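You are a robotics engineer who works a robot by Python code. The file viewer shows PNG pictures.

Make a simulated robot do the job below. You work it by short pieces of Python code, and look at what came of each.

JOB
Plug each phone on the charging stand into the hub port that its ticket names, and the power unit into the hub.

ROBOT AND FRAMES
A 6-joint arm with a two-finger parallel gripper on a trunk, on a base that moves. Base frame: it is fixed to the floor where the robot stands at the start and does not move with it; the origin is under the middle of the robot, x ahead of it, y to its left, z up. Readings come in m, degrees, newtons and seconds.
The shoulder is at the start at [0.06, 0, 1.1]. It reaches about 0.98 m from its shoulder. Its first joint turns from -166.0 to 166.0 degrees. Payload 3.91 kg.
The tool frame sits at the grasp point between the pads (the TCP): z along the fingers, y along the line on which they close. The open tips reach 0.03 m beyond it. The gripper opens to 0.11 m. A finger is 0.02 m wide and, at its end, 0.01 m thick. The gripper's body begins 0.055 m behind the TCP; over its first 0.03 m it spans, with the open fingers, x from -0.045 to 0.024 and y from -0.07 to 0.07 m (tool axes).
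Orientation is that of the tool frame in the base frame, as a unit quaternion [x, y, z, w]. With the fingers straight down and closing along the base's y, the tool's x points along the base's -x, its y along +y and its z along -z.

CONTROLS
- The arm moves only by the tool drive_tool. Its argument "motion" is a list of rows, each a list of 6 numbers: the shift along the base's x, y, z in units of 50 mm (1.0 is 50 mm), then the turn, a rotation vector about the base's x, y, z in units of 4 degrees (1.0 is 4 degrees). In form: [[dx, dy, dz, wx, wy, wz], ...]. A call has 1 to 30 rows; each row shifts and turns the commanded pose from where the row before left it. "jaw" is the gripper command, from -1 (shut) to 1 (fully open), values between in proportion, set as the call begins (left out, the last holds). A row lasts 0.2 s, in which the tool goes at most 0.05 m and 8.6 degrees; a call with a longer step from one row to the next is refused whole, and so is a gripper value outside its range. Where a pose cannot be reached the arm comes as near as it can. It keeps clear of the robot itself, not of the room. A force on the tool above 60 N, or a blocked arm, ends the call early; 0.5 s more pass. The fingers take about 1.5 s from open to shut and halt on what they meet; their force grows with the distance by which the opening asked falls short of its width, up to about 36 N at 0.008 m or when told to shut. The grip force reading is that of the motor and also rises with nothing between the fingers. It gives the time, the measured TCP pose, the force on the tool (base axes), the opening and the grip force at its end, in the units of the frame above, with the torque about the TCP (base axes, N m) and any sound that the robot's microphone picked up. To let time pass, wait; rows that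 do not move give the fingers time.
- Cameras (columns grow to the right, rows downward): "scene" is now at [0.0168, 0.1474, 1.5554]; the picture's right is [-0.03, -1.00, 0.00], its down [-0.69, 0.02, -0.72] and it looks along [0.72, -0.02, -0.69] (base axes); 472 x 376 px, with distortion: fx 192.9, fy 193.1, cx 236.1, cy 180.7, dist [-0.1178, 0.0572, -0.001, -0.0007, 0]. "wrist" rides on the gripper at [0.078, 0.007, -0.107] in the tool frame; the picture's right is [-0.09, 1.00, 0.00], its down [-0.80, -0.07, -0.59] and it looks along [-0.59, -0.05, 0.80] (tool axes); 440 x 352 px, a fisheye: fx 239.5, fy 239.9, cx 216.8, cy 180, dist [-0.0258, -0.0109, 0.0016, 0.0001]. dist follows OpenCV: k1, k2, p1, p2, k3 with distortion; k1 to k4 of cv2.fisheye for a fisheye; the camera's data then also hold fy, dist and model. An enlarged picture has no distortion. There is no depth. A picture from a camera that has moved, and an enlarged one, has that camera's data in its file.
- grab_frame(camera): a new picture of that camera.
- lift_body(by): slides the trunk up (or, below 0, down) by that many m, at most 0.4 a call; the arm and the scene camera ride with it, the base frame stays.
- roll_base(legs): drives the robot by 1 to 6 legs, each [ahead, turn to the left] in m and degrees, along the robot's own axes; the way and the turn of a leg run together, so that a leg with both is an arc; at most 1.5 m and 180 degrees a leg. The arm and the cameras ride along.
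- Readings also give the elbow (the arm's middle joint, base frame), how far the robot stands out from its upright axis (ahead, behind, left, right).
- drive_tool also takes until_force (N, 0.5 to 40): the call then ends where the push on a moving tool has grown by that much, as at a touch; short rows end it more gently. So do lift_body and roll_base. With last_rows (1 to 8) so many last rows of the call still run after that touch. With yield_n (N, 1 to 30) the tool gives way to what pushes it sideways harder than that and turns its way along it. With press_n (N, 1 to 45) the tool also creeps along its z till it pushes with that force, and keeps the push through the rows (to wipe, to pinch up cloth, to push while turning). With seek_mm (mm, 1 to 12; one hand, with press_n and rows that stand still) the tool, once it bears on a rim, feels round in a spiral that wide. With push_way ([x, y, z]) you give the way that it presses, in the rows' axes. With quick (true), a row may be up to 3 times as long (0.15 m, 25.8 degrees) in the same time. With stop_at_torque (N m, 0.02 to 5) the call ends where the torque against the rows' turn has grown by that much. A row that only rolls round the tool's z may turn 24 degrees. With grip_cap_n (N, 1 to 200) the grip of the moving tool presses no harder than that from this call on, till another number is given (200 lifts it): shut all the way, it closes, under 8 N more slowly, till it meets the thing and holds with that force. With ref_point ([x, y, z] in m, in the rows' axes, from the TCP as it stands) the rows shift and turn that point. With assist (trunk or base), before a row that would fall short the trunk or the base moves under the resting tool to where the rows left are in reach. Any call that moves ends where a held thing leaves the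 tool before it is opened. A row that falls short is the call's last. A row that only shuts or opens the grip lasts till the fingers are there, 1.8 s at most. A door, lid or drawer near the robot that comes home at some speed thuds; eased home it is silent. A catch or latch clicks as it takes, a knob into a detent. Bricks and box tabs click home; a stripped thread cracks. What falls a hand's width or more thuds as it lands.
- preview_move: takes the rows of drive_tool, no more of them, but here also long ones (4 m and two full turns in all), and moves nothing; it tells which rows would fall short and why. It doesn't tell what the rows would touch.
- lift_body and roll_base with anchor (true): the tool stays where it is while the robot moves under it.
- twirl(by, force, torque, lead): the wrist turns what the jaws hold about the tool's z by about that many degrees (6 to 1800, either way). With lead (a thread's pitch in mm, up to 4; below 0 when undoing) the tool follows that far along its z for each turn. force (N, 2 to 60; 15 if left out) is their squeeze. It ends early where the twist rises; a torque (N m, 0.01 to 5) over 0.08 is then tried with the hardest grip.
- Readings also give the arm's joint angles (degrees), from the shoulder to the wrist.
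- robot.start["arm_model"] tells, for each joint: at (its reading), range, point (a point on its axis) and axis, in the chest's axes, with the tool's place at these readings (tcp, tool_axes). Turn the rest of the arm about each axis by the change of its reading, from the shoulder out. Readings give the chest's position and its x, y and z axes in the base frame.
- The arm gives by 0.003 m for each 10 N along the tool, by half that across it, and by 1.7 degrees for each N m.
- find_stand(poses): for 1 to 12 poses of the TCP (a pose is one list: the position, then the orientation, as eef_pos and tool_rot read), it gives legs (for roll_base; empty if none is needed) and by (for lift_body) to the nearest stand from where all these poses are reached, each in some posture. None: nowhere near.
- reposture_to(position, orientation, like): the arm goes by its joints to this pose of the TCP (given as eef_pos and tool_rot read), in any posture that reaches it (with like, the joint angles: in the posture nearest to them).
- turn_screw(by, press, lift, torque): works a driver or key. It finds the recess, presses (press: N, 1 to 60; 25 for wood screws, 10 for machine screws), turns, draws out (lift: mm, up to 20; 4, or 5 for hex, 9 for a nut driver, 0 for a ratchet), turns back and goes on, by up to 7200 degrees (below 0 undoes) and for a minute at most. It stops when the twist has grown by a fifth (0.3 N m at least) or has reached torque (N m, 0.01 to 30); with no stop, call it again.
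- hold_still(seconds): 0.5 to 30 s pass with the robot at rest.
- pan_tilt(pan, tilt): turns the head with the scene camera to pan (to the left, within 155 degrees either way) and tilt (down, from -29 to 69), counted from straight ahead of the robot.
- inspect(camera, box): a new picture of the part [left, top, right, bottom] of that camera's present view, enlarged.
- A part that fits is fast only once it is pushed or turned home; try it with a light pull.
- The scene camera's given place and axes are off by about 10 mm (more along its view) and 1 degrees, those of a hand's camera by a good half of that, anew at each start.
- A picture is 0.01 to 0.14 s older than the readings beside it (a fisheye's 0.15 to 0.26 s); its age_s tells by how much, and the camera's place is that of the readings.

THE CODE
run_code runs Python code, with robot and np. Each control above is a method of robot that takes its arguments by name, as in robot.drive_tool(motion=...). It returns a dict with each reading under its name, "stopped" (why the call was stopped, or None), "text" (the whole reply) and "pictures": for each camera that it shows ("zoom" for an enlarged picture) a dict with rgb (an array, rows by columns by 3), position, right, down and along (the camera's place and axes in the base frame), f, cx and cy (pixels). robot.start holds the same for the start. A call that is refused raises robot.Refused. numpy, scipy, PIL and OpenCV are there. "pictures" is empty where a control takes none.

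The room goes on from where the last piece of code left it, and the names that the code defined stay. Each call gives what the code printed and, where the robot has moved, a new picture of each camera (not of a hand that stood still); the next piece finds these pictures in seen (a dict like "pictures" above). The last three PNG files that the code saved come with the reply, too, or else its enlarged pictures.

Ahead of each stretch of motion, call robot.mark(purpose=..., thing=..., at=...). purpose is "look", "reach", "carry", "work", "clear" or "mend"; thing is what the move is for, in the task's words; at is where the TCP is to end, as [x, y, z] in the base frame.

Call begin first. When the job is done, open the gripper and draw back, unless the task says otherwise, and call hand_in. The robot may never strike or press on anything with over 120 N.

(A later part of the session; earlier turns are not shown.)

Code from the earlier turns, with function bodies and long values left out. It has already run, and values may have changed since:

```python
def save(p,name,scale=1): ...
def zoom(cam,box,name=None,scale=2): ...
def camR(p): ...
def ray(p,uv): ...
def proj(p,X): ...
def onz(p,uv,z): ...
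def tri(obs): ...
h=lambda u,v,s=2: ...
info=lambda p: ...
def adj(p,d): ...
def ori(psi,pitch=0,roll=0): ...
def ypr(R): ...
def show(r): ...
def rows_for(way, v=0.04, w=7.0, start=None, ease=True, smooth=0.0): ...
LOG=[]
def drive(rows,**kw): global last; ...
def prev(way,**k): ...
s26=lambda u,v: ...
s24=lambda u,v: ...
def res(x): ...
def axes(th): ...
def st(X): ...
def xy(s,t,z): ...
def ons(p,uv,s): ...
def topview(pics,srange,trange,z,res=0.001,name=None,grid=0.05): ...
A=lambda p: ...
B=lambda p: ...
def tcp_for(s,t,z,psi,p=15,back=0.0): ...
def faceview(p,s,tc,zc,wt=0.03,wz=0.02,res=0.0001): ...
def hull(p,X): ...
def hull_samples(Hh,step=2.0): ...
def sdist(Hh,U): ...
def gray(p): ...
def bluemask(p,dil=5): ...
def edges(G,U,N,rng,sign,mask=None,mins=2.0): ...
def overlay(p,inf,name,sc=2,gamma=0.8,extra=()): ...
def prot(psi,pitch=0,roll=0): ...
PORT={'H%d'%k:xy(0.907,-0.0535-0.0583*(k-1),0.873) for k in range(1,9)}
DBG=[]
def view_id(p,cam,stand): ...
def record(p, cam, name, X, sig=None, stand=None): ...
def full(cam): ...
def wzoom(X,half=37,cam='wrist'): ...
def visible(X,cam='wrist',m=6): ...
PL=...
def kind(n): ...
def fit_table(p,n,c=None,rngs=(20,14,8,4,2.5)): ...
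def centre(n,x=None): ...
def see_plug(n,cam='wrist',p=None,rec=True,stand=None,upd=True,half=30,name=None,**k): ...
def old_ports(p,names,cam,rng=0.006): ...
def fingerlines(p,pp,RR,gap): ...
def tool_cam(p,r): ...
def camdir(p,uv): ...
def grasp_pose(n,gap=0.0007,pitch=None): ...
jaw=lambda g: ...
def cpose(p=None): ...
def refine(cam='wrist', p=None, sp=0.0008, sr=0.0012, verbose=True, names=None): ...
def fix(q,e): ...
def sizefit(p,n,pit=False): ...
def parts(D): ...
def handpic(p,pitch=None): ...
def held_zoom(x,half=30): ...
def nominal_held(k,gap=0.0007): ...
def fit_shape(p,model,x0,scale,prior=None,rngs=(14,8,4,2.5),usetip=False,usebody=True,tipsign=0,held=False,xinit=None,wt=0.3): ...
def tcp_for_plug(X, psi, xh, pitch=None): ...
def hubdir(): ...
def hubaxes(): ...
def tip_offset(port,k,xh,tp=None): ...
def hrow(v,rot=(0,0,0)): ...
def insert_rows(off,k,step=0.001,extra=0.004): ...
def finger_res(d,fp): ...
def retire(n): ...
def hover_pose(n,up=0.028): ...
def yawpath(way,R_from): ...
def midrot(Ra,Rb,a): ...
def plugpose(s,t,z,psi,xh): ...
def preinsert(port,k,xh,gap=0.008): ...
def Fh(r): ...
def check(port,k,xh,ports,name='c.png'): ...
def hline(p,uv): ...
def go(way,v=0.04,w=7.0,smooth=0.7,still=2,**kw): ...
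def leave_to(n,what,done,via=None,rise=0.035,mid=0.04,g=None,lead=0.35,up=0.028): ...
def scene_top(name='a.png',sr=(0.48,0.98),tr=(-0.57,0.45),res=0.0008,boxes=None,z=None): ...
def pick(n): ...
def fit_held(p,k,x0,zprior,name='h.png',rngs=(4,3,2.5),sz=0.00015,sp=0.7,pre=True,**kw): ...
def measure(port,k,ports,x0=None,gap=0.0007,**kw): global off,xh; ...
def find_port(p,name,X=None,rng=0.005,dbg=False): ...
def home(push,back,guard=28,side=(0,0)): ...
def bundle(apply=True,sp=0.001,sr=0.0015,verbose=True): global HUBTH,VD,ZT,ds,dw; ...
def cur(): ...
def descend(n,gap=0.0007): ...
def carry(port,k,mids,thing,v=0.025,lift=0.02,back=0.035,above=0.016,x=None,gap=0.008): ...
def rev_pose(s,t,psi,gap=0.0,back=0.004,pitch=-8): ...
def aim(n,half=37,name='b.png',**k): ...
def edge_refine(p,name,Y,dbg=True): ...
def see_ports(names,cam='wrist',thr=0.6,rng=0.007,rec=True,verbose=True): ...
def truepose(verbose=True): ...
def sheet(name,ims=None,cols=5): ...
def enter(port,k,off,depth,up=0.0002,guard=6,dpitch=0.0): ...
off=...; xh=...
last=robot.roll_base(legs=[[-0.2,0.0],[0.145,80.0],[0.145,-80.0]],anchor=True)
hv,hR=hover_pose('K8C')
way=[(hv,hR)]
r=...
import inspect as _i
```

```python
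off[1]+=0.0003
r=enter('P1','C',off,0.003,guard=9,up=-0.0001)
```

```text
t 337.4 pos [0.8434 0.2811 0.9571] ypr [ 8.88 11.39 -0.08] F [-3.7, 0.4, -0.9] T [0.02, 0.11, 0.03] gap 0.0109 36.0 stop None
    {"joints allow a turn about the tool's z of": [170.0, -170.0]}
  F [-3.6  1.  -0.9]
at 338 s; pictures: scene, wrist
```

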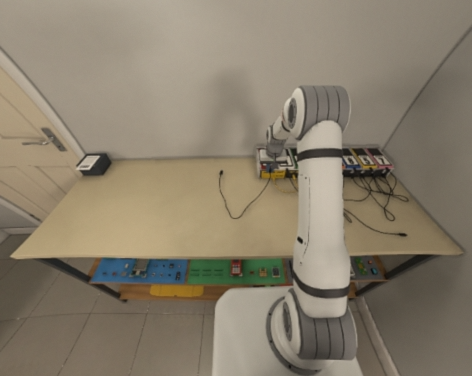

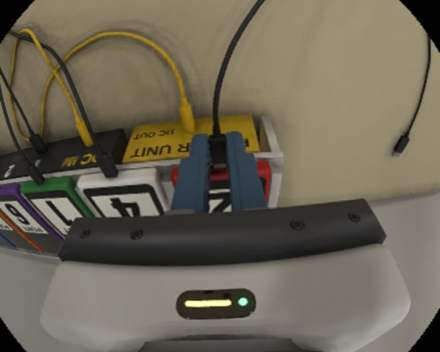

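```python
check('P1','C',xh,['H2','P4']);
for r_ in LOG[-40:]:
    if 'heard' in r_ or True:
        pass
print([ (round(r_['time'],1), Fh(r_), r_.get('heard')) for r_ in LOG[-24:]] if 'time' in LOG[-1] else list(LOG[-1].keys()))
```

```text
view fix [-0.66 -0.63  0.25 -0.3   0.12 -0.46] res [-0.1 -0. ]
tip rel port (fwd,left,up) mm [ 1.52 -0.92  0.62] ypr [-0.2  -0.42 -0.03]
[(253.6, array([ 0.7, -0. ,  1.1]), None), (254.8, array([-3.8, -0.1,  1.2]), None), (257.9, array([ 2.8,  2.6, -0.6]), 'snap'), (259.1, array([-0.1, -0.1, -0.8]), None), (261.7, array([-0.2,  0.3,  0.2]), None), (265.0, array([-0.3, -0.6,  0. ]), None), (265.8, array([-0.2,  0.1,  0. ]), None), (271.9, array([-0.1, -0.1, -0.2]), None), (273.8, array([-4.2,  0.2,  0.3]), None), (276.9, array([ 1.9, -0.2,  0.3]), 'snap'), (277.7, array([ 0.9, -0.2,  0.2]), None), (280.9, array([ 0.4,  0.3, -0.1]), None), (284.6, array([ 0.2, -0.4, -0.1]), None), (285.4, array([-0.3,  0.5,  0.2]), None), (289.6, array([-0.4, -0.1,  0.1]), None), (291.2, array([-3.6, -0.2, -1. ]), None), (294.2, array([ 0.5, -0.1, -1.2]), 'snap'), (295.0, array([ 0.2, -0.2, -0.8]), None), (297.6, array([-0.6, -0.4,  0.5]), None), (328.0, array([-0.1,  0.3,  0.3]), None), (331.2, array([-0.2, -0.5, -0.2]), None), (332.0, array([-0. , -0. ,  0.2]), None), (335.7, array([ 0.3,  0. , -0.1]), None), (337.4, array([-3.6,  1. , -0.9]), None)]
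at 338 s; pictures: c.png
```

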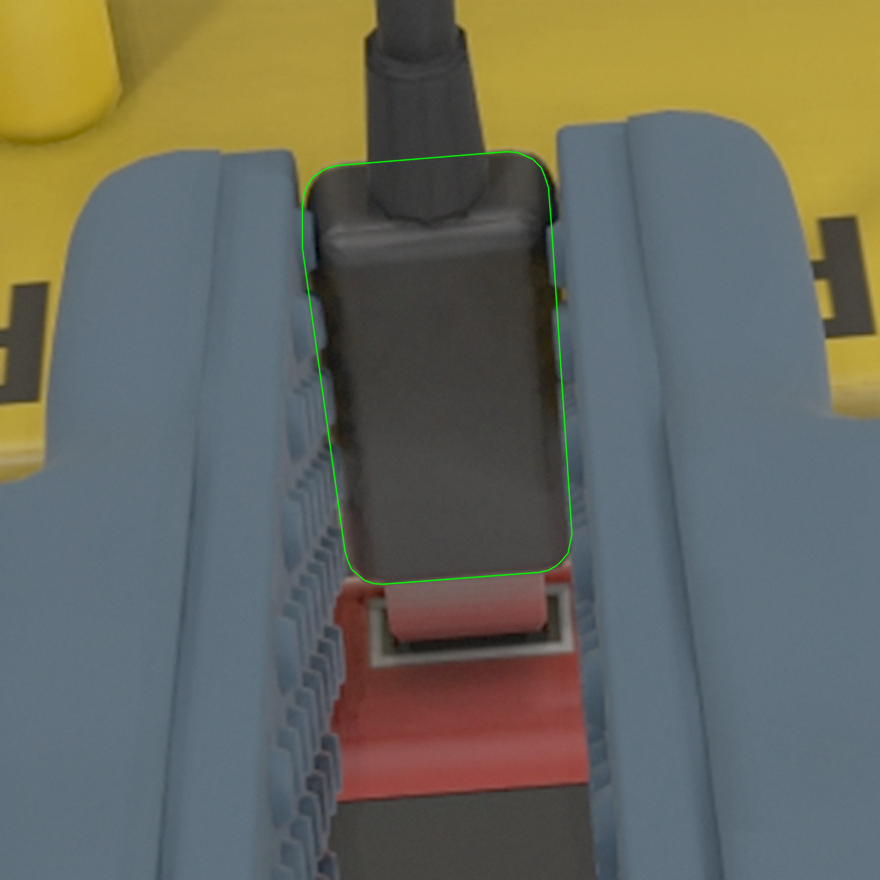

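```python
r=home(0.010,0.0074,guard=20)
check('P1','C',xh,['H2','P4']);
```

```text
t 340.5 pos [0.8466 0.2811 0.9579] ypr [ 8.89 11.62 -0.1 ] F [0.5, 0.5, -0.2] T [0.05, -0.02, -0.01] gap 0.0109 35.3 stop None
    {'mean force': [0.4, 0.52, -0.54], "joints allow a turn about the tool's z of": [170.0, -170.0], 'heard': 'snap'}
  F [ 0.5  0.5 -0.5] heard snap

view fix [-0.08 -0.67  0.89 -0.57 -0.22 -0.22] res [-0.1  0. ]
tip rel port (fwd,left,up) mm [ 5.45 -1.16 -0.26] ypr [-0.16 -0.1  -0.07]
at 341 s; pictures: scene, wrist, c.png
```

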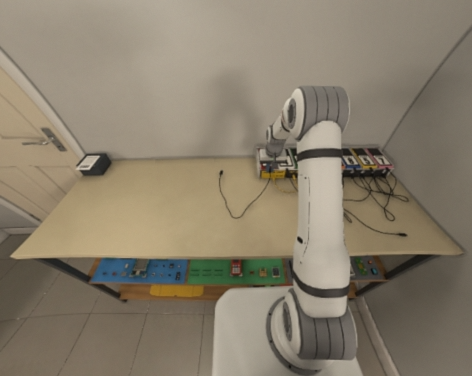

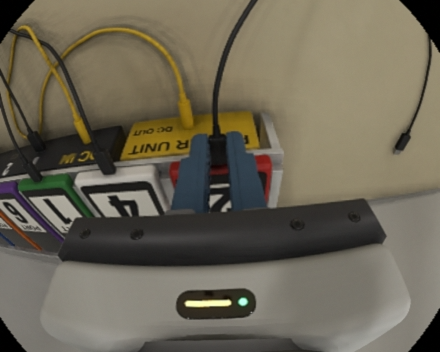

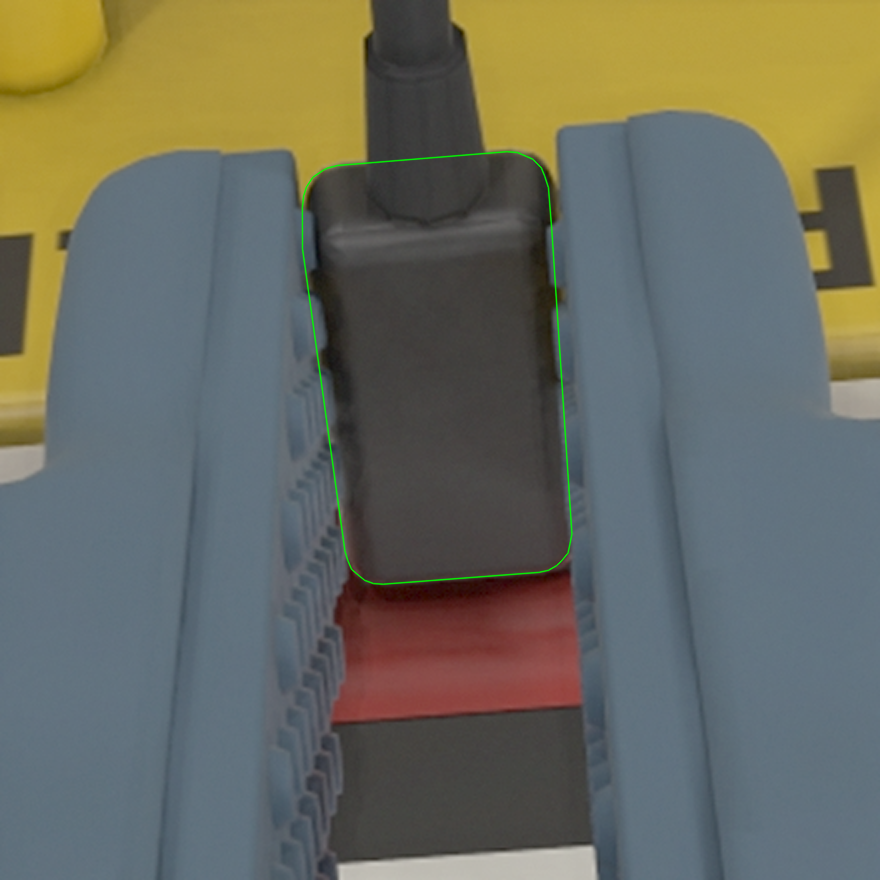

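```python
scene_top(tr=(0.05,0.70),sr=(0.62,1.08),res=0.0006)
zoom('wrist',[360,100,440,180],'b.png',2)
```

```text
at 341 s; pictures: a.png, b.png
```

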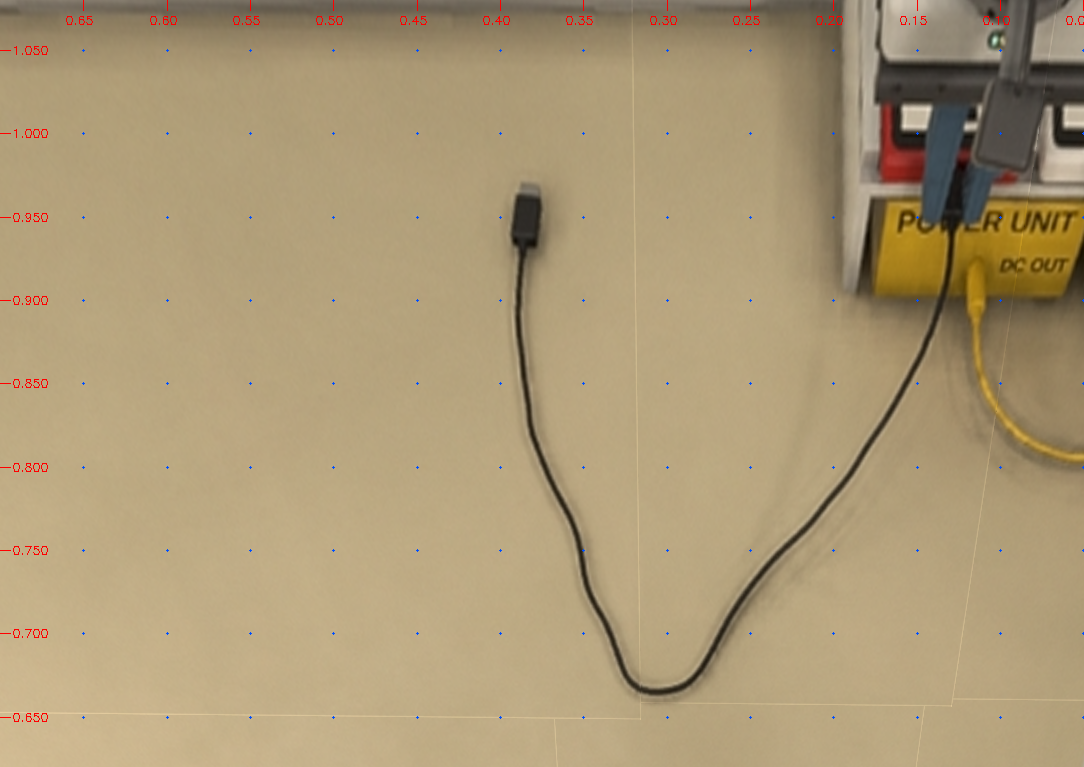

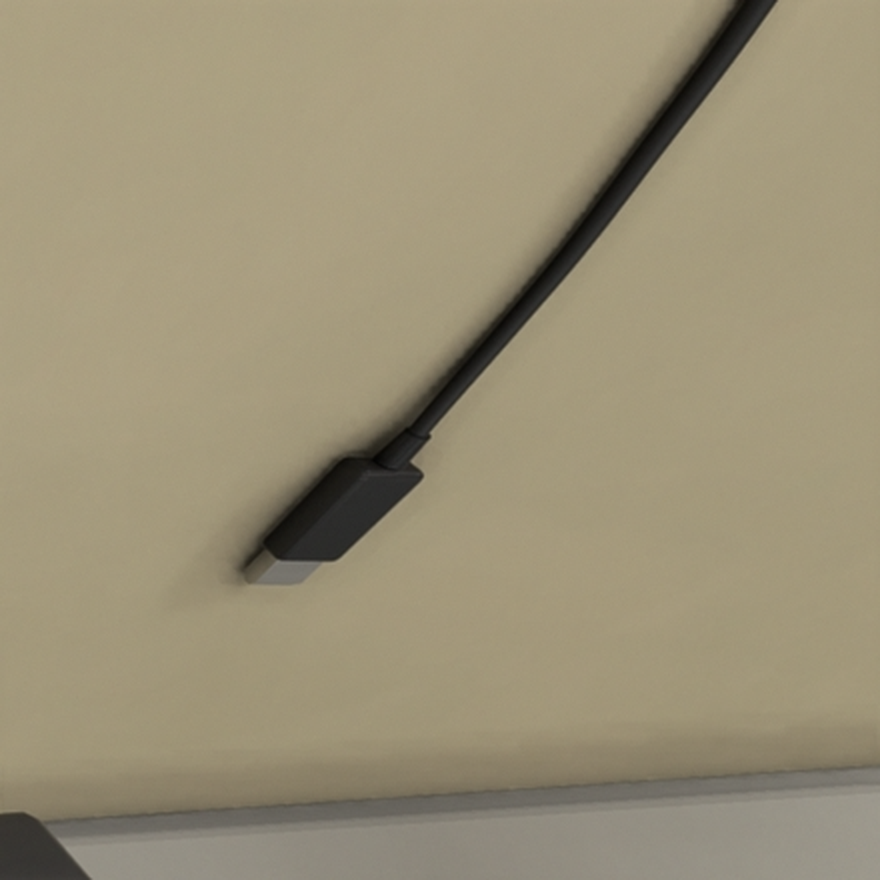

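```python
retire('K8A'); PL['K8A']=(0.947,0.384,-5)
x=see_plug('K8A','scene',half=30,rec=False,upd=False,rngs=(10,8,4,2.5),name='a.png'); 
x2=see_plug('K8A','wrist',half=37,rec=False,upd=False,rngs=(14,10,8,4,2.5),name='b.png'); DBG.clear()
print(st(cur()[0]))
```

```text
K8A [ 0.9458  0.3839 -7.2711] 27 0.07
K8A [ 0.9453  0.3832 -7.4238] 62 0.05
[0.8803 0.1453 0.9575]
at 341 s; pictures: a.png, b.png
```

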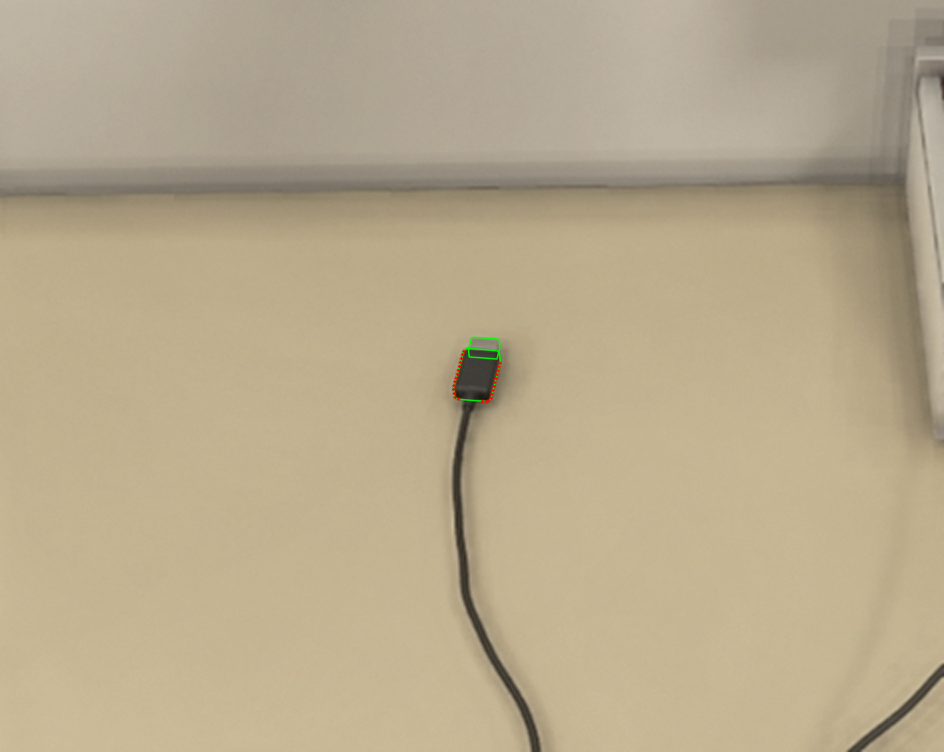

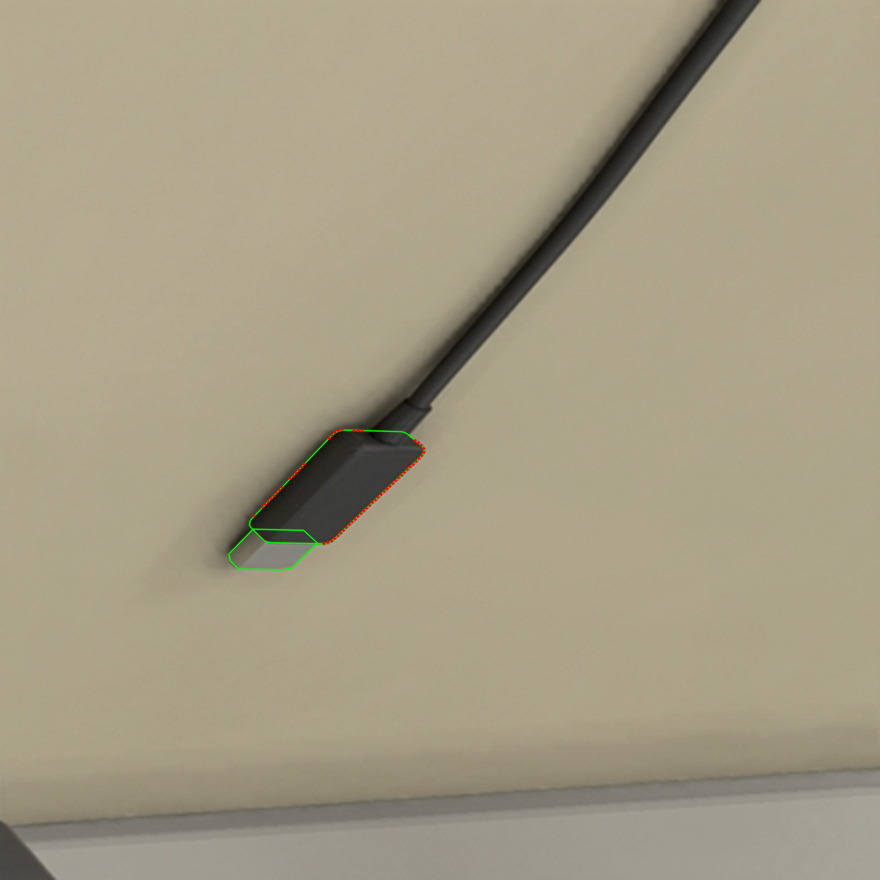

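```python
PL['K8A']=(0.9455,0.3835,-7.4)
r=leave_to('K8A','large plug of the red phone\'s lead','small plug in the red phone',rise=0.035,mid=0.05)
if r: aim('K8A')
```

```text
t 341.3 pos [0.8457 0.2812 0.958 ] ypr [ 9.35 11.62 -0.14] F [0.5, 0.3, 0.8] T [0.0, -0.01, 0.02] gap 0.0279 0.1 stop None
    {'mean force': [0.22, 0.13, -0.39], "joints allow a turn about the tool's z of": [170.0, -170.0]}
t 343.7 pos [0.8608 0.5278 0.9219] ypr [ 1.24 11.71  0.22] F [1.2, -0.1, 0.2] T [-0.01, 0.02, 0.0] gap 0.0279 0.1 stop None
    {'mean force': [0.11, 0.34, -0.39], "joints allow a turn about the tool's z of": [130.0, -200.0]}
[-20.4, 54.9, 0.0, 69.5, -7.9, 45.6, 34.4]
K8A [ 0.9456  0.3835 -7.5446] 200 0.32
at 344 s; pictures: scene, wrist, b.png
```

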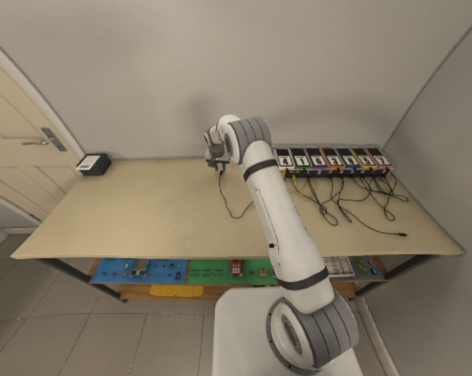

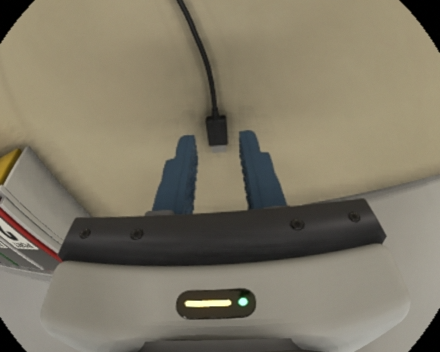

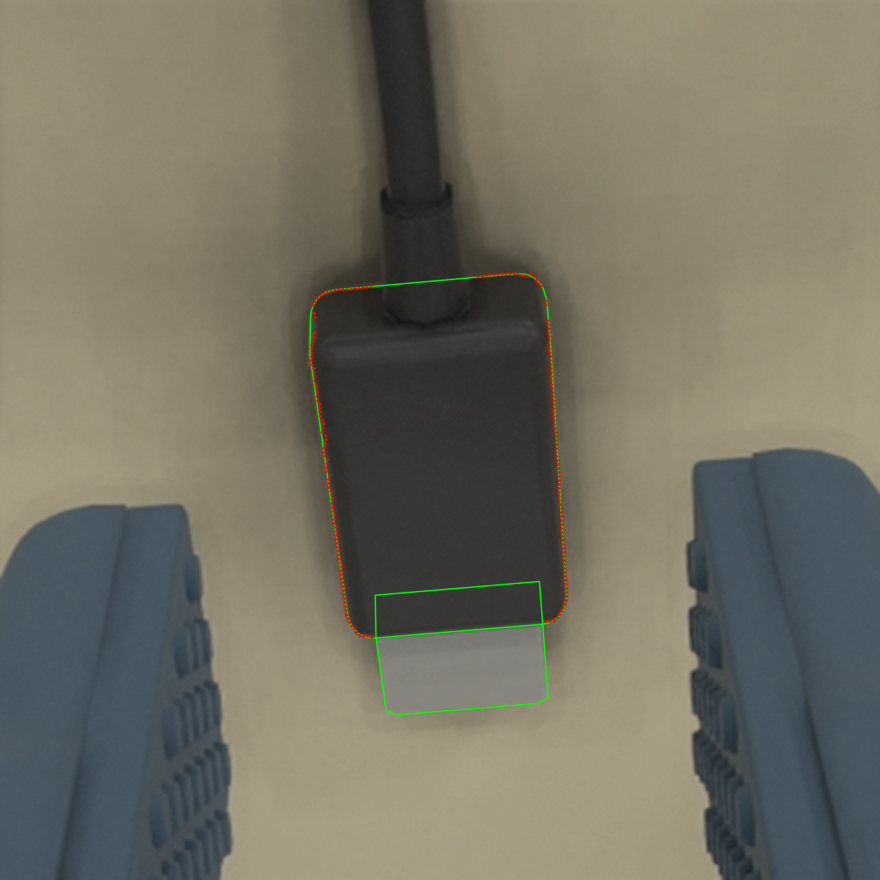

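```python
r=pick('K8A')
scene_top(tr=(-0.55,0.50),sr=(0.5,1.0),res=0.0008)
zoom('scene',[270,140,350,220],'b.png',2)
```

```text
t 346.9 pos [0.8658 0.5266 0.8931] ypr [ 1.14 12.29  0.11] F [0.4, -0.3, 0.8] T [0.02, 0.01, -0.02] gap 0.0279 0.2 stop None
    {"joints allow a turn about the tool's z of": [130.0, -200.0], 'a touch in row 12; it went on from row 17': ''}
height over touch (mm): cam 0.66 reading 1.19
t 347.7 pos [0.8669 0.5276 0.8932] ypr [ 1.6  12.29  0.17] F [-0.3, -0.3, 1.0] T [-0.03, -0.01, 0.01] gap 0.0147 36.0 stop None
    {'mean force': [-0.37, -0.08, 0.61], "joints allow a turn about the tool's z of": [130.0, -200.0]}
at 348 s; pictures: scene, wrist, a.png, b.png
```

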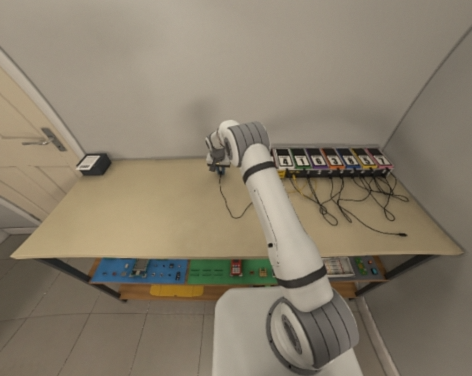

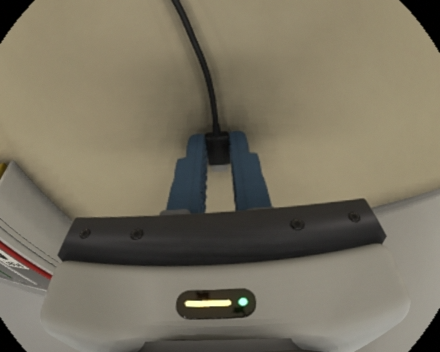

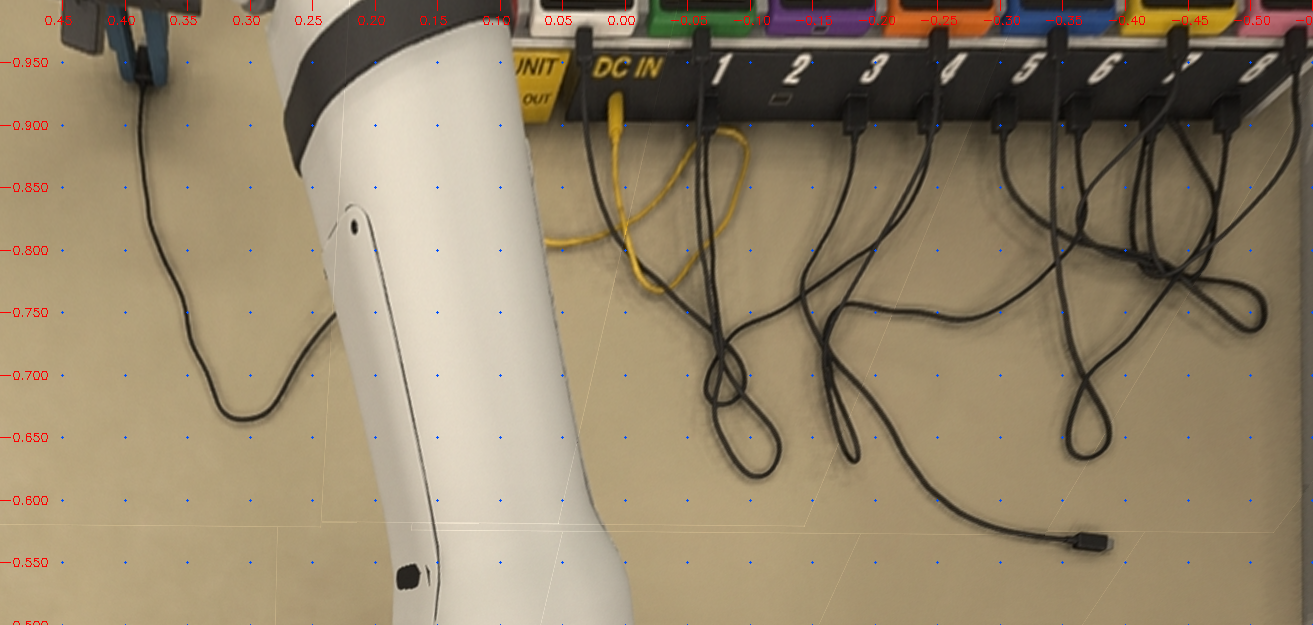

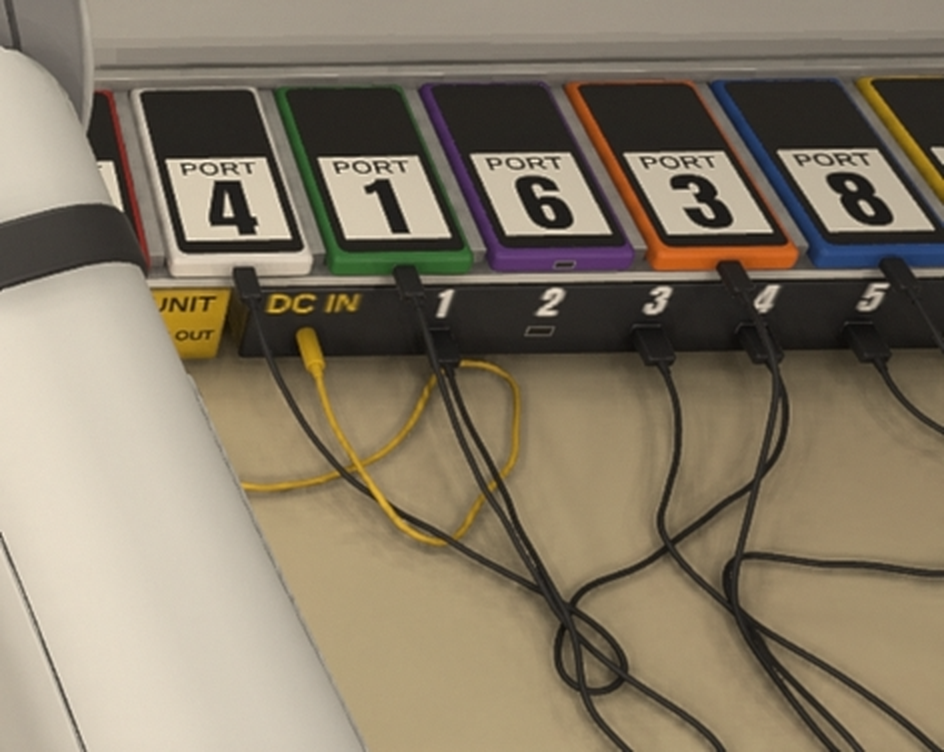

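```python
r=carry('H2','A',[(0.87,0.335,0.925,-6),(0.80,0.20,0.952,-4),(0.79,0.02,0.955,-2),(0.80,-0.095,0.935,0)],'large plug of the red phone\'s lead to hub port 2',gap=0.009,back=0.035,above=0.018,v=0.028)
measure('H2','A',['H2','P4'])
```

```text
t 353.8 pos [0.8704 0.0223 0.9074] ypr [ 8.96 11.88  0.34] F [-0.2, 0.6, -0.5] T [0.0, 0.03, -0.02] gap 0.0147 36.1 stop None
    {'mean force': [0.31, 0.27, -0.02], "joints allow a turn about the tool's z of": [200.0, -140.0]}
H2 [0.05 0.02] 0.83; 
held [ 20.68  -0.06 -28.18] [ 0.04 -1.01 -0.01] 216 0.38
view fix [-0.75 -0.68 -0.98 -0.17  0.39 -0.14] res [-0. -0.]
tip rel port (fwd,left,up) mm [-10.19  -0.36   0.45] ypr [ 0.03 -1.17  0.07]
at 354 s; pictures: scene, wrist, a.png, b.png
```

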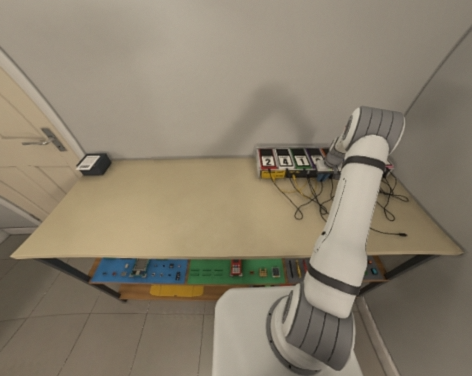

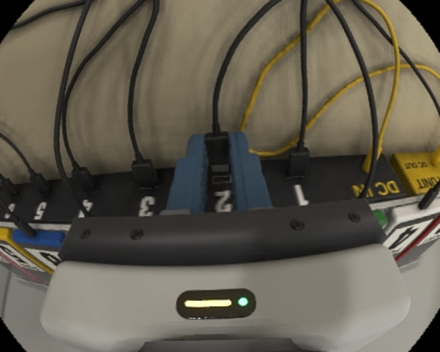

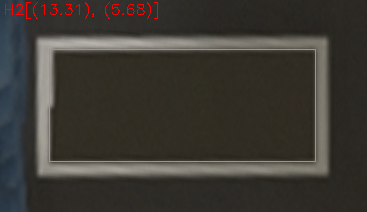

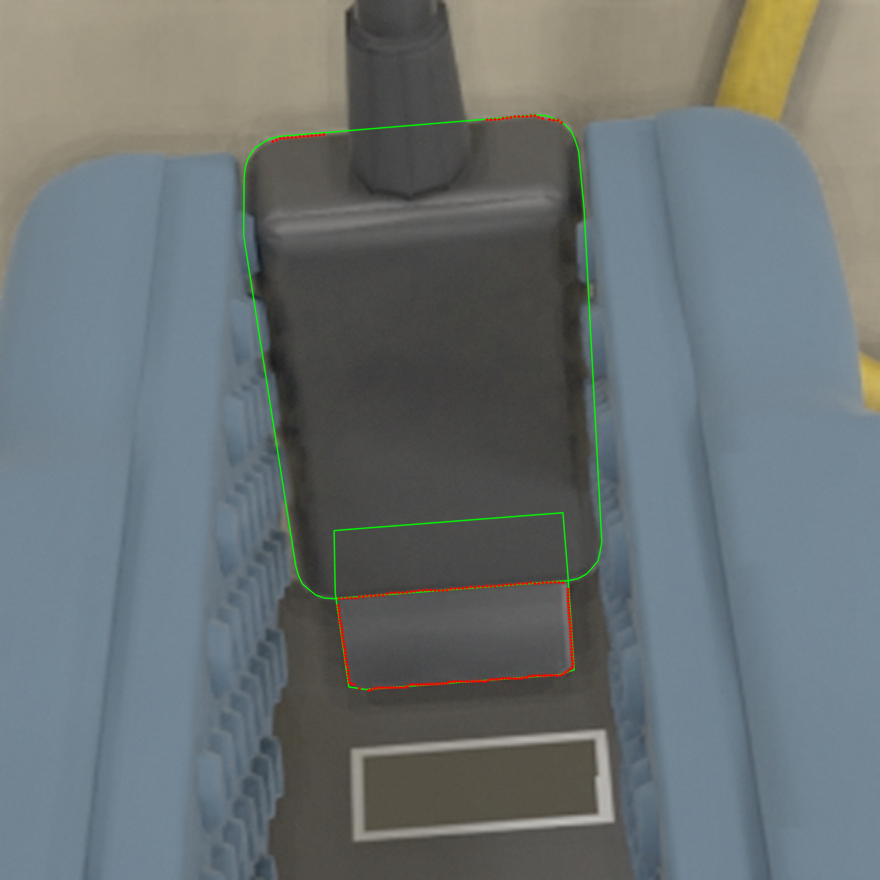

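```python
for r_ in LOG:
    if r_.get('heard'):
        print(st(np.array(r_['eef_pos'])).round(4), r_.get('heard'), r_.get('text','')[:0], np.round(ypr(Rotation.from_quat(r_['tool_rot'])),2) if 'tool_rot' in r_ else '')
print(st(np.array(last['eef_pos'])), st(cur()[0]), st(truepose()[0]), st(cpose()[0]))
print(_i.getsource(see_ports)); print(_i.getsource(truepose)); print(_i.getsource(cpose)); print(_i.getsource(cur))
```

```text
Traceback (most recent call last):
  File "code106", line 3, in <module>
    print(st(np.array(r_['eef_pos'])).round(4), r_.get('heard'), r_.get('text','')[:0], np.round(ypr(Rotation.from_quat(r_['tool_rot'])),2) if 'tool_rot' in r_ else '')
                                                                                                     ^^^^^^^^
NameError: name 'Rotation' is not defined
at 354 s; pictures: none, as the robot has not moved
```

```python
from scipy.spatial.transform import Rotation
for i,r_ in enumerate(LOG):
    if r_.get('heard'):
        q=LOG[i-1]; 
        print(i,st(np.array(r_['eef_pos'])).round(4), r_.get('heard'), np.round(ypr(Rotation.from_quat(r_['tool_rot'])),2), Fh(r_), '| before', round(q['eef_pos'][2],4), Fh(q), '| pre', round(LOG[i-2]['eef_pos'][2],4))
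print(st(np.array(last['eef_pos'])), st(cur()[0]), st(truepose()[0]), st(cpose()[0]))
```

```text
6 [ 0.8819 -0.2873  0.9084] snap [ 9.32 12.35  0.26] [-12.7  -0.1   3.5] | before 0.909 [-0.9  1.3  0.9] | pre 0.9076
14 [ 0.8829 -0.4034  0.9082] snap [ 9.25 12.54 -0.21] [ 1.6 -0.6 -1.6] | before 0.9088 [-5.3  0.8 -1.4] | pre 0.9076
21 [ 0.8829 -0.4623  0.9087] snap [ 9.12 12.09 -0.04] [ 1.8 -0.3 -1.6] | before 0.9082 [-4.9  0.5  0.3] | pre 0.9071
29 [ 0.8817 -0.4566  0.9578] snap [ 9.09 11.88  0.21] [ 0.5 -0.2 -1.1] | before 0.9587 [-2.9 -0.  -1.3] | pre 0.9588
38 [ 0.879  -0.3454  0.9078] snap [ 8.87 12.09  0.1 ] [ 3.8 -0.4  0.4] | before 0.9089 [-4.4 -0.   1.9] | pre 0.9098
45 [ 0.8847 -0.3717  0.9573] snap [ 9.47 12.54 -0.12] [0.8 0.8 0.5] | before 0.9574 [-4.3  0.1  0.6] | pre 0.9578
52 [ 0.8825 -0.2847  0.9577] snap [ 9.26 12.07 -0.29] [ 0.7  0.2 -0.8] | before 0.9575 [-3.4  0.1 -1.1] | pre 0.9581
64 [0.882  0.0589 0.9568] snap [ 8.63 12.34  0.22] [1.1 0.4 0.2] | before 0.9569 [-3.2 -0.1  1.4] | pre 0.9594
71 [ 0.8822 -0.2285  0.9078] snap [ 9.16 13.94 -0.19] [ 1.4 -0.1  0.2] | before 0.9072 [-4.1  0.5  0.8] | pre 0.9076
79 [ 0.8812 -0.1702  0.9082] snap [ 8.89 12.21 -0.03] [ 1.4  2.5 -0. ] | before 0.907 [-4.4 -0.6  1.2] | pre 0.9067
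86 [ 0.8806 -0.1985  0.9578] snap [ 8.98 12.11  0.2 ] [0.9 0.1 0.7] | before 0.9572 [-4.1 -0.3  1.1] | pre 0.9585
93 [0.8849 0.0154 0.907 ] snap [ 9.21  6.99 -0.33] [ 1.6 -0.2  0.5] | before 0.9061 [-4.7  0.   1. ] | pre 0.9072
101 [0.8833 0.1202 0.9063] snap [8.96 7.37 0.11] [ 2.8  2.6 -0.6] | before 0.9059 [-3.8 -0.1  1.2] | pre 0.9065
108 [ 0.8815 -0.0552  0.907 ] snap [ 8.75 12.45  0.2 ] [ 1.9 -0.2  0.3] | before 0.9062 [-4.2  0.2  0.3] | pre 0.9094
115 [ 0.8805 -0.0269  0.958 ] snap [ 9.16 11.95 -0.38] [ 0.5 -0.1 -1.2] | before 0.958 [-3.6 -0.2 -1. ] | pre 0.958
123 [0.8802 0.1452 0.9579] snap [ 8.89 11.62 -0.1 ] [ 0.5  0.5 -0.5] | before 0.9571 [-3.6  1.  -0.9] | pre 0.9577
view fix [-0.75 -0.68 -0.98 -0.17  0.39 -0.14] res [-0. -0.]
[ 0.8632 -0.1141  0.9074] [ 0.8634 -0.1138  0.9086] [ 0.8629 -0.1138  0.9093] [ 0.8638 -0.1132  0.9103]
at 354 s; pictures: none, as the robot has not moved
```

```python
r=enter('H2','A',off,0.004,guard=11,up=0.0,dpitch=0.5)
check('H2','A',xh,['H2','P4']);
```

```text
t 355.7 pos [0.8823 0.024  0.9093] ypr [ 8.88 12.1   0.1 ] F [-4.7, 0.0, 0.8] T [-0.03, 0.09, 0.01] gap 0.0147 36.4 stop None
    {"joints allow a turn about the tool's z of": [200.0, -140.0]}
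  F [-4.6  0.7  0.8]

view fix [0. 0. 0. 0. 0. 0.] res []
tip rel port (fwd,left,up) mm [ 3.01  0.45 -0.51] ypr [ 0.01 -0.87  0.3 ]
at 356 s; pictures: scene, wrist, c.png
```

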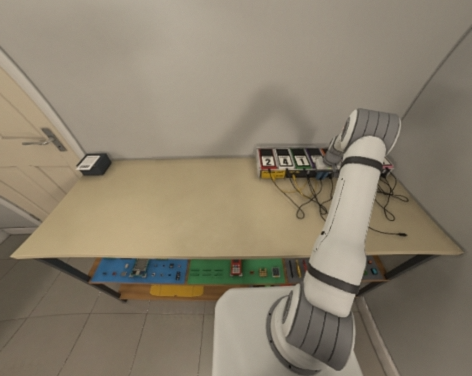

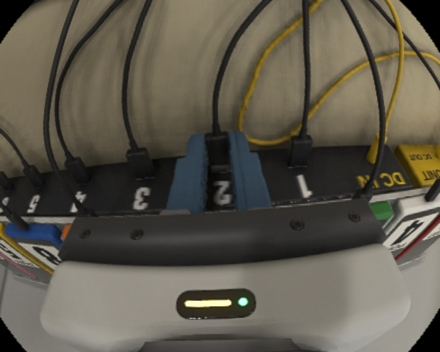

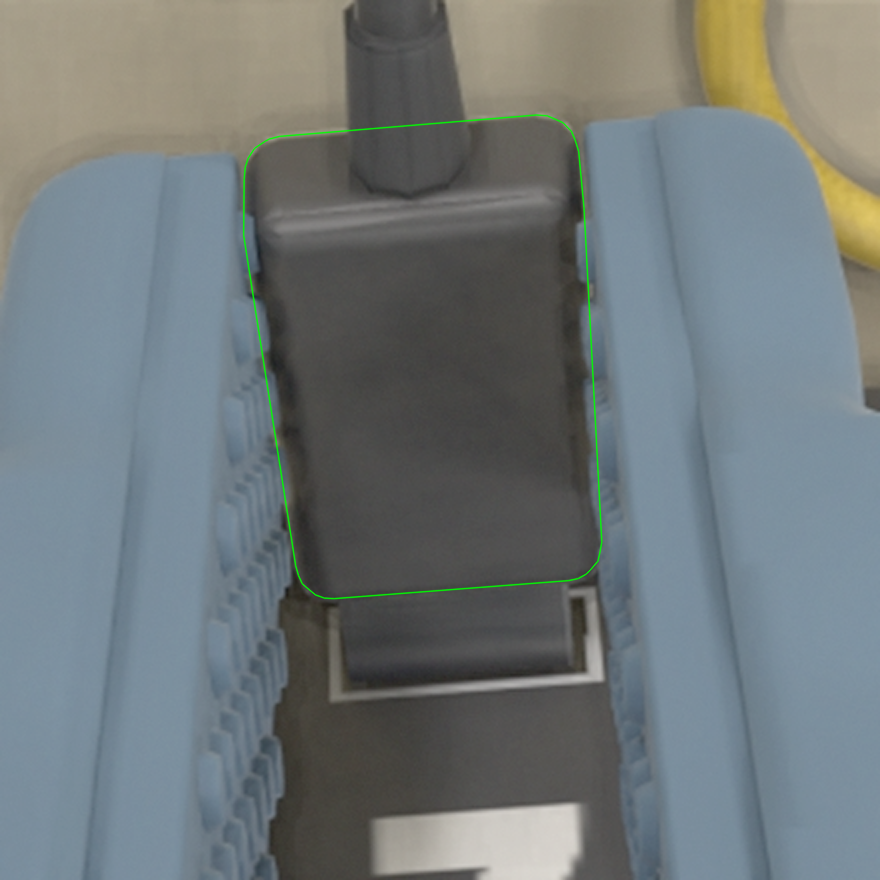

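```python
r=home(0.011,0.0074)
check('H2','A',xh,['P4']);
```

```text
t 358.9 pos [0.8876 0.0257 0.9083] ypr [ 8.97 12.35  0.3 ] F [-0.5, -0.7, 3.2] T [0.03, -0.05, -0.04] gap 0.0147 36.1 stop None
    {'mean force': [-0.77, -0.1, 2.21], "joints allow a turn about the tool's z of": [200.0, -140.0], 'heard': 'snap'}
  F [-0.8  0.   2.2] heard snap

view fix [0. 0. 0. 0. 0. 0.] res []
tip rel port (fwd,left,up) mm [ 8.96 -0.47 -0.05] ypr [-0.07 -0.54  0.15]
at 359 s; pictures: scene, wrist, c.png
```

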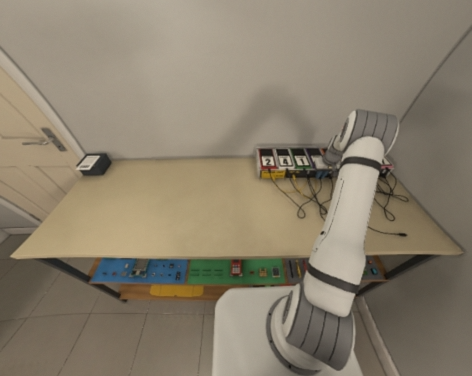

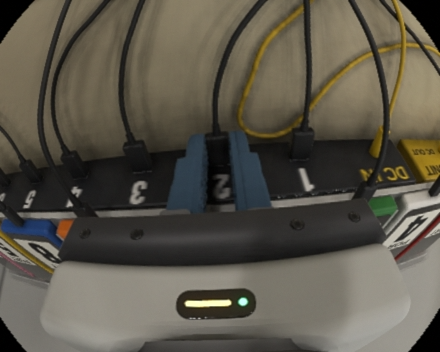

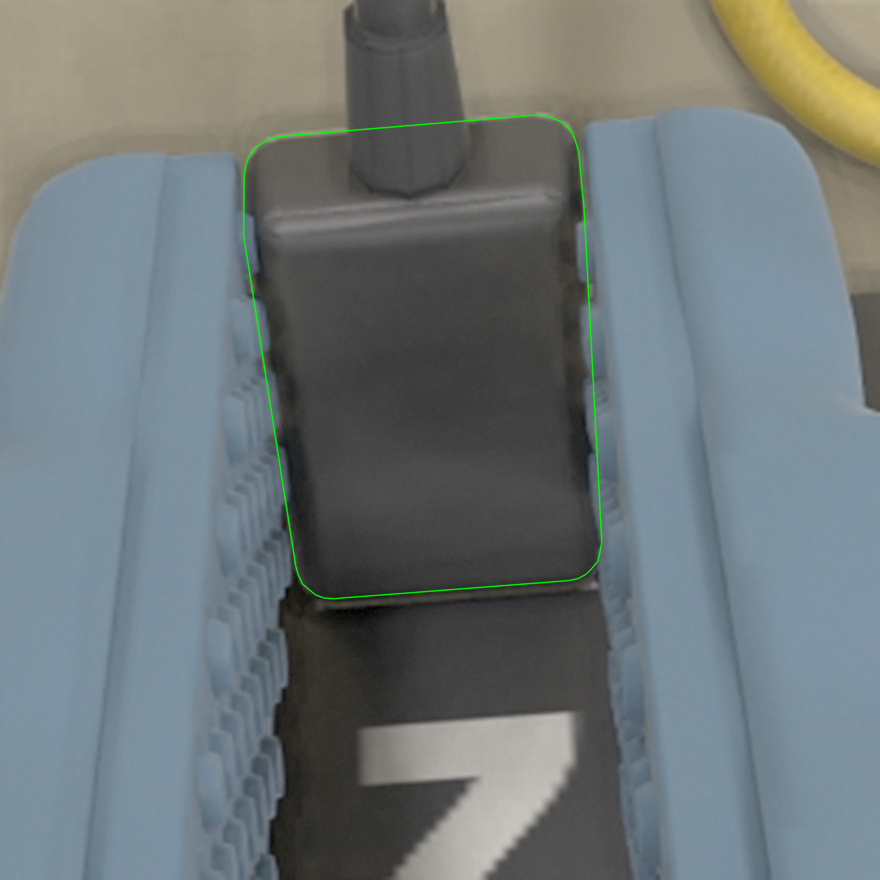

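```python
PL['K5C']=(0.567,-0.371,-93)
x=see_plug('K5C','scene',half=30,rec=False,upd=False,rngs=(10,8,4,2.5),name='b.png'); DBG.clear()
zoom('scene',[300,165,420,255],'a.png',2)
```

```text
K5C [  0.5662  -0.3715 -96.7904] 42 0.1
at 359 s; pictures: b.png, a.png
```

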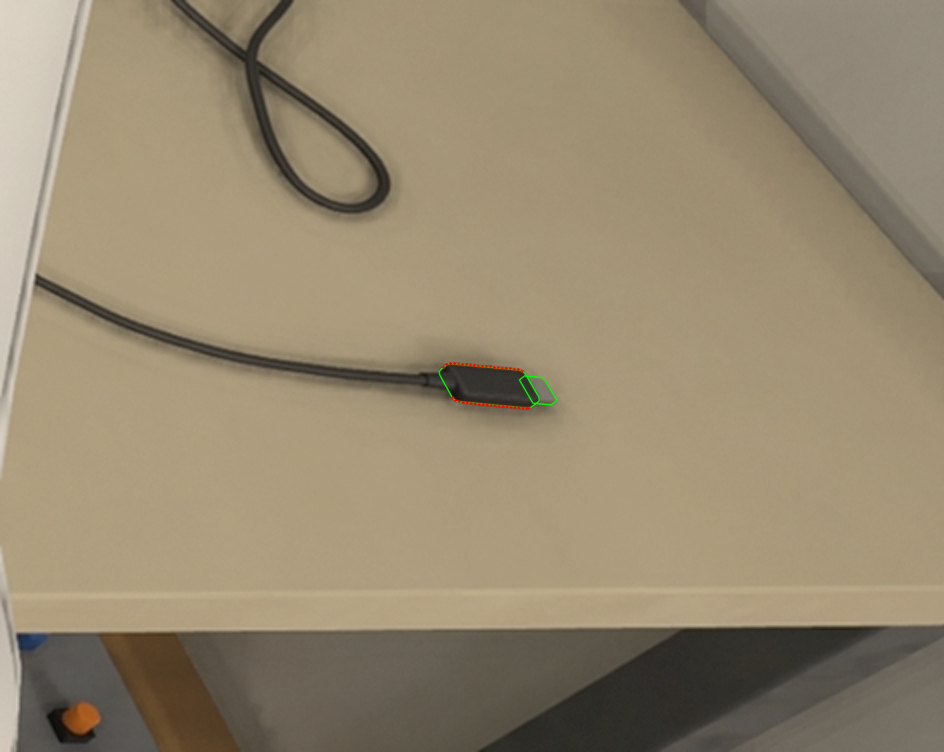

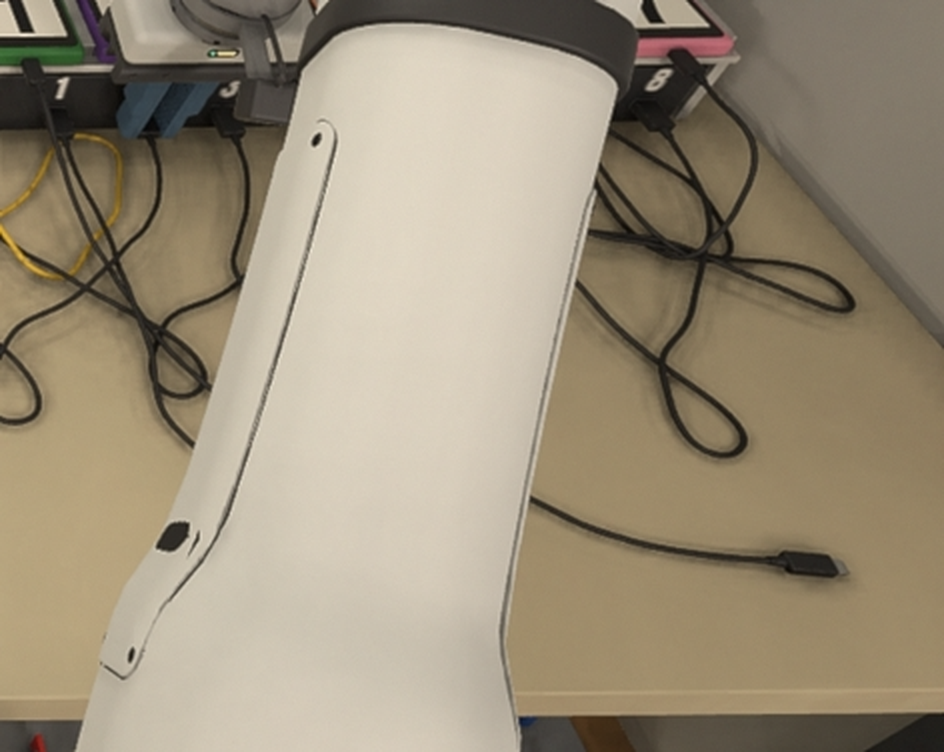

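```python
PL['K5C']=tuple(x)
r=leave_to('K5C','small plug of the port-6 lead','large plug in hub port 2',rise=0.06,mid=0.05,lead=0.45)
if r: aim('K5C')
```

```text
t 359.5 pos [0.8882 0.0245 0.9069] ypr [ 8.97 12.35  0.3 ] F [0.0, -0.6, -0.3] T [-0.01, 0.01, 0.0] gap 0.0236 0.1 stop None
    {'mean force': [-0.17, -0.47, 0.93], "joints allow a turn about the tool's z of": [200.0, -140.0]}
t 363.3 pos [ 0.6163 -0.2633  0.921 ] ypr [-87.55  11.85  -0.09] F [-0.2, -0.5, 0.1] T [0.01, 0.01, 0.0] gap 0.0236 0.1 stop None
    {'mean force': [-0.07, 0.18, -0.1], "joints allow a turn about the tool's z of": [120.0, -220.0]}
[57.2, 40.2, 0.0, 99.8, -14.8, 32.0, 52.7]
K5C [  0.5654  -0.3689 -96.8356] 174 0.37
at 363 s; pictures: scene, wrist, b.png
```

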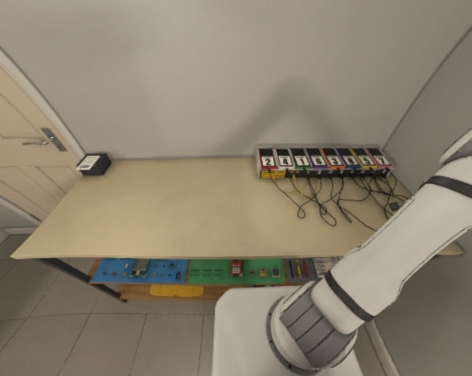

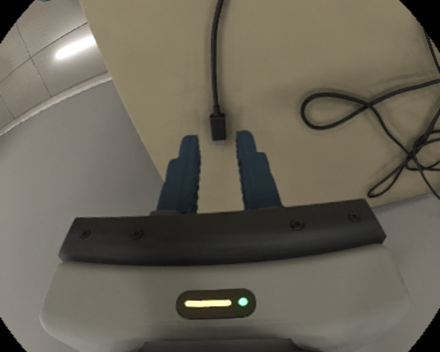

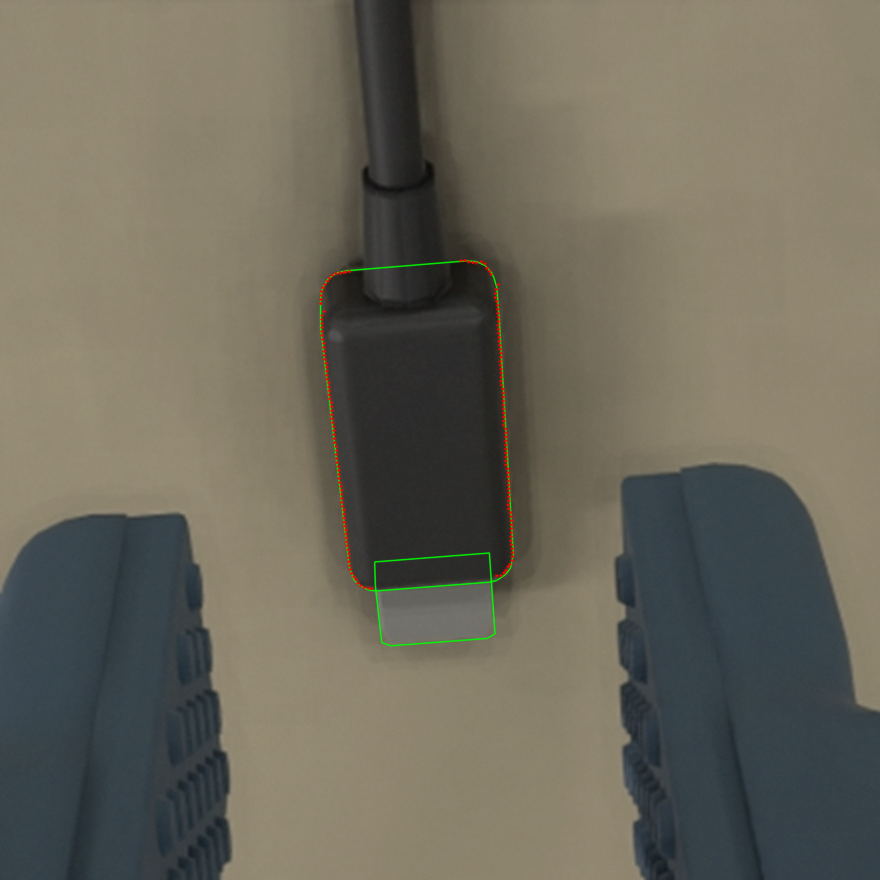

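```python
r=pick('K5C')
zoom('scene',[250,140,330,204],'a.png',2)
zoom('scene',[320,140,400,204],'b.png',2)
zoom('scene',[285,170,385,250],'c.png',2)
```

```text
t 367.0 pos [ 0.6162 -0.2667  0.8921] ypr [-87.89  12.18   0.1 ] F [0.1, 0.2, -0.6] T [0.02, 0.0, 0.02] gap 0.0236 0.0 stop None
    {"joints allow a turn about the tool's z of": [110.0, -220.0], 'a touch in row 14; it went on from row 17': ''}
height over touch (mm): cam -0.49 reading 0.19
t 367.8 pos [ 0.6161 -0.2663  0.8918] ypr [-88.06  12.18   0.12] F [0.2, -0.4, 0.4] T [-0.01, -0.02, -0.03] gap 0.0108 36.3 stop None
    {'mean force': [0.0, -0.14, -0.04], "joints allow a turn about the tool's z of": [110.0, -220.0]}
at 368 s; pictures: scene, wrist, a.png, b.png, c.png
```

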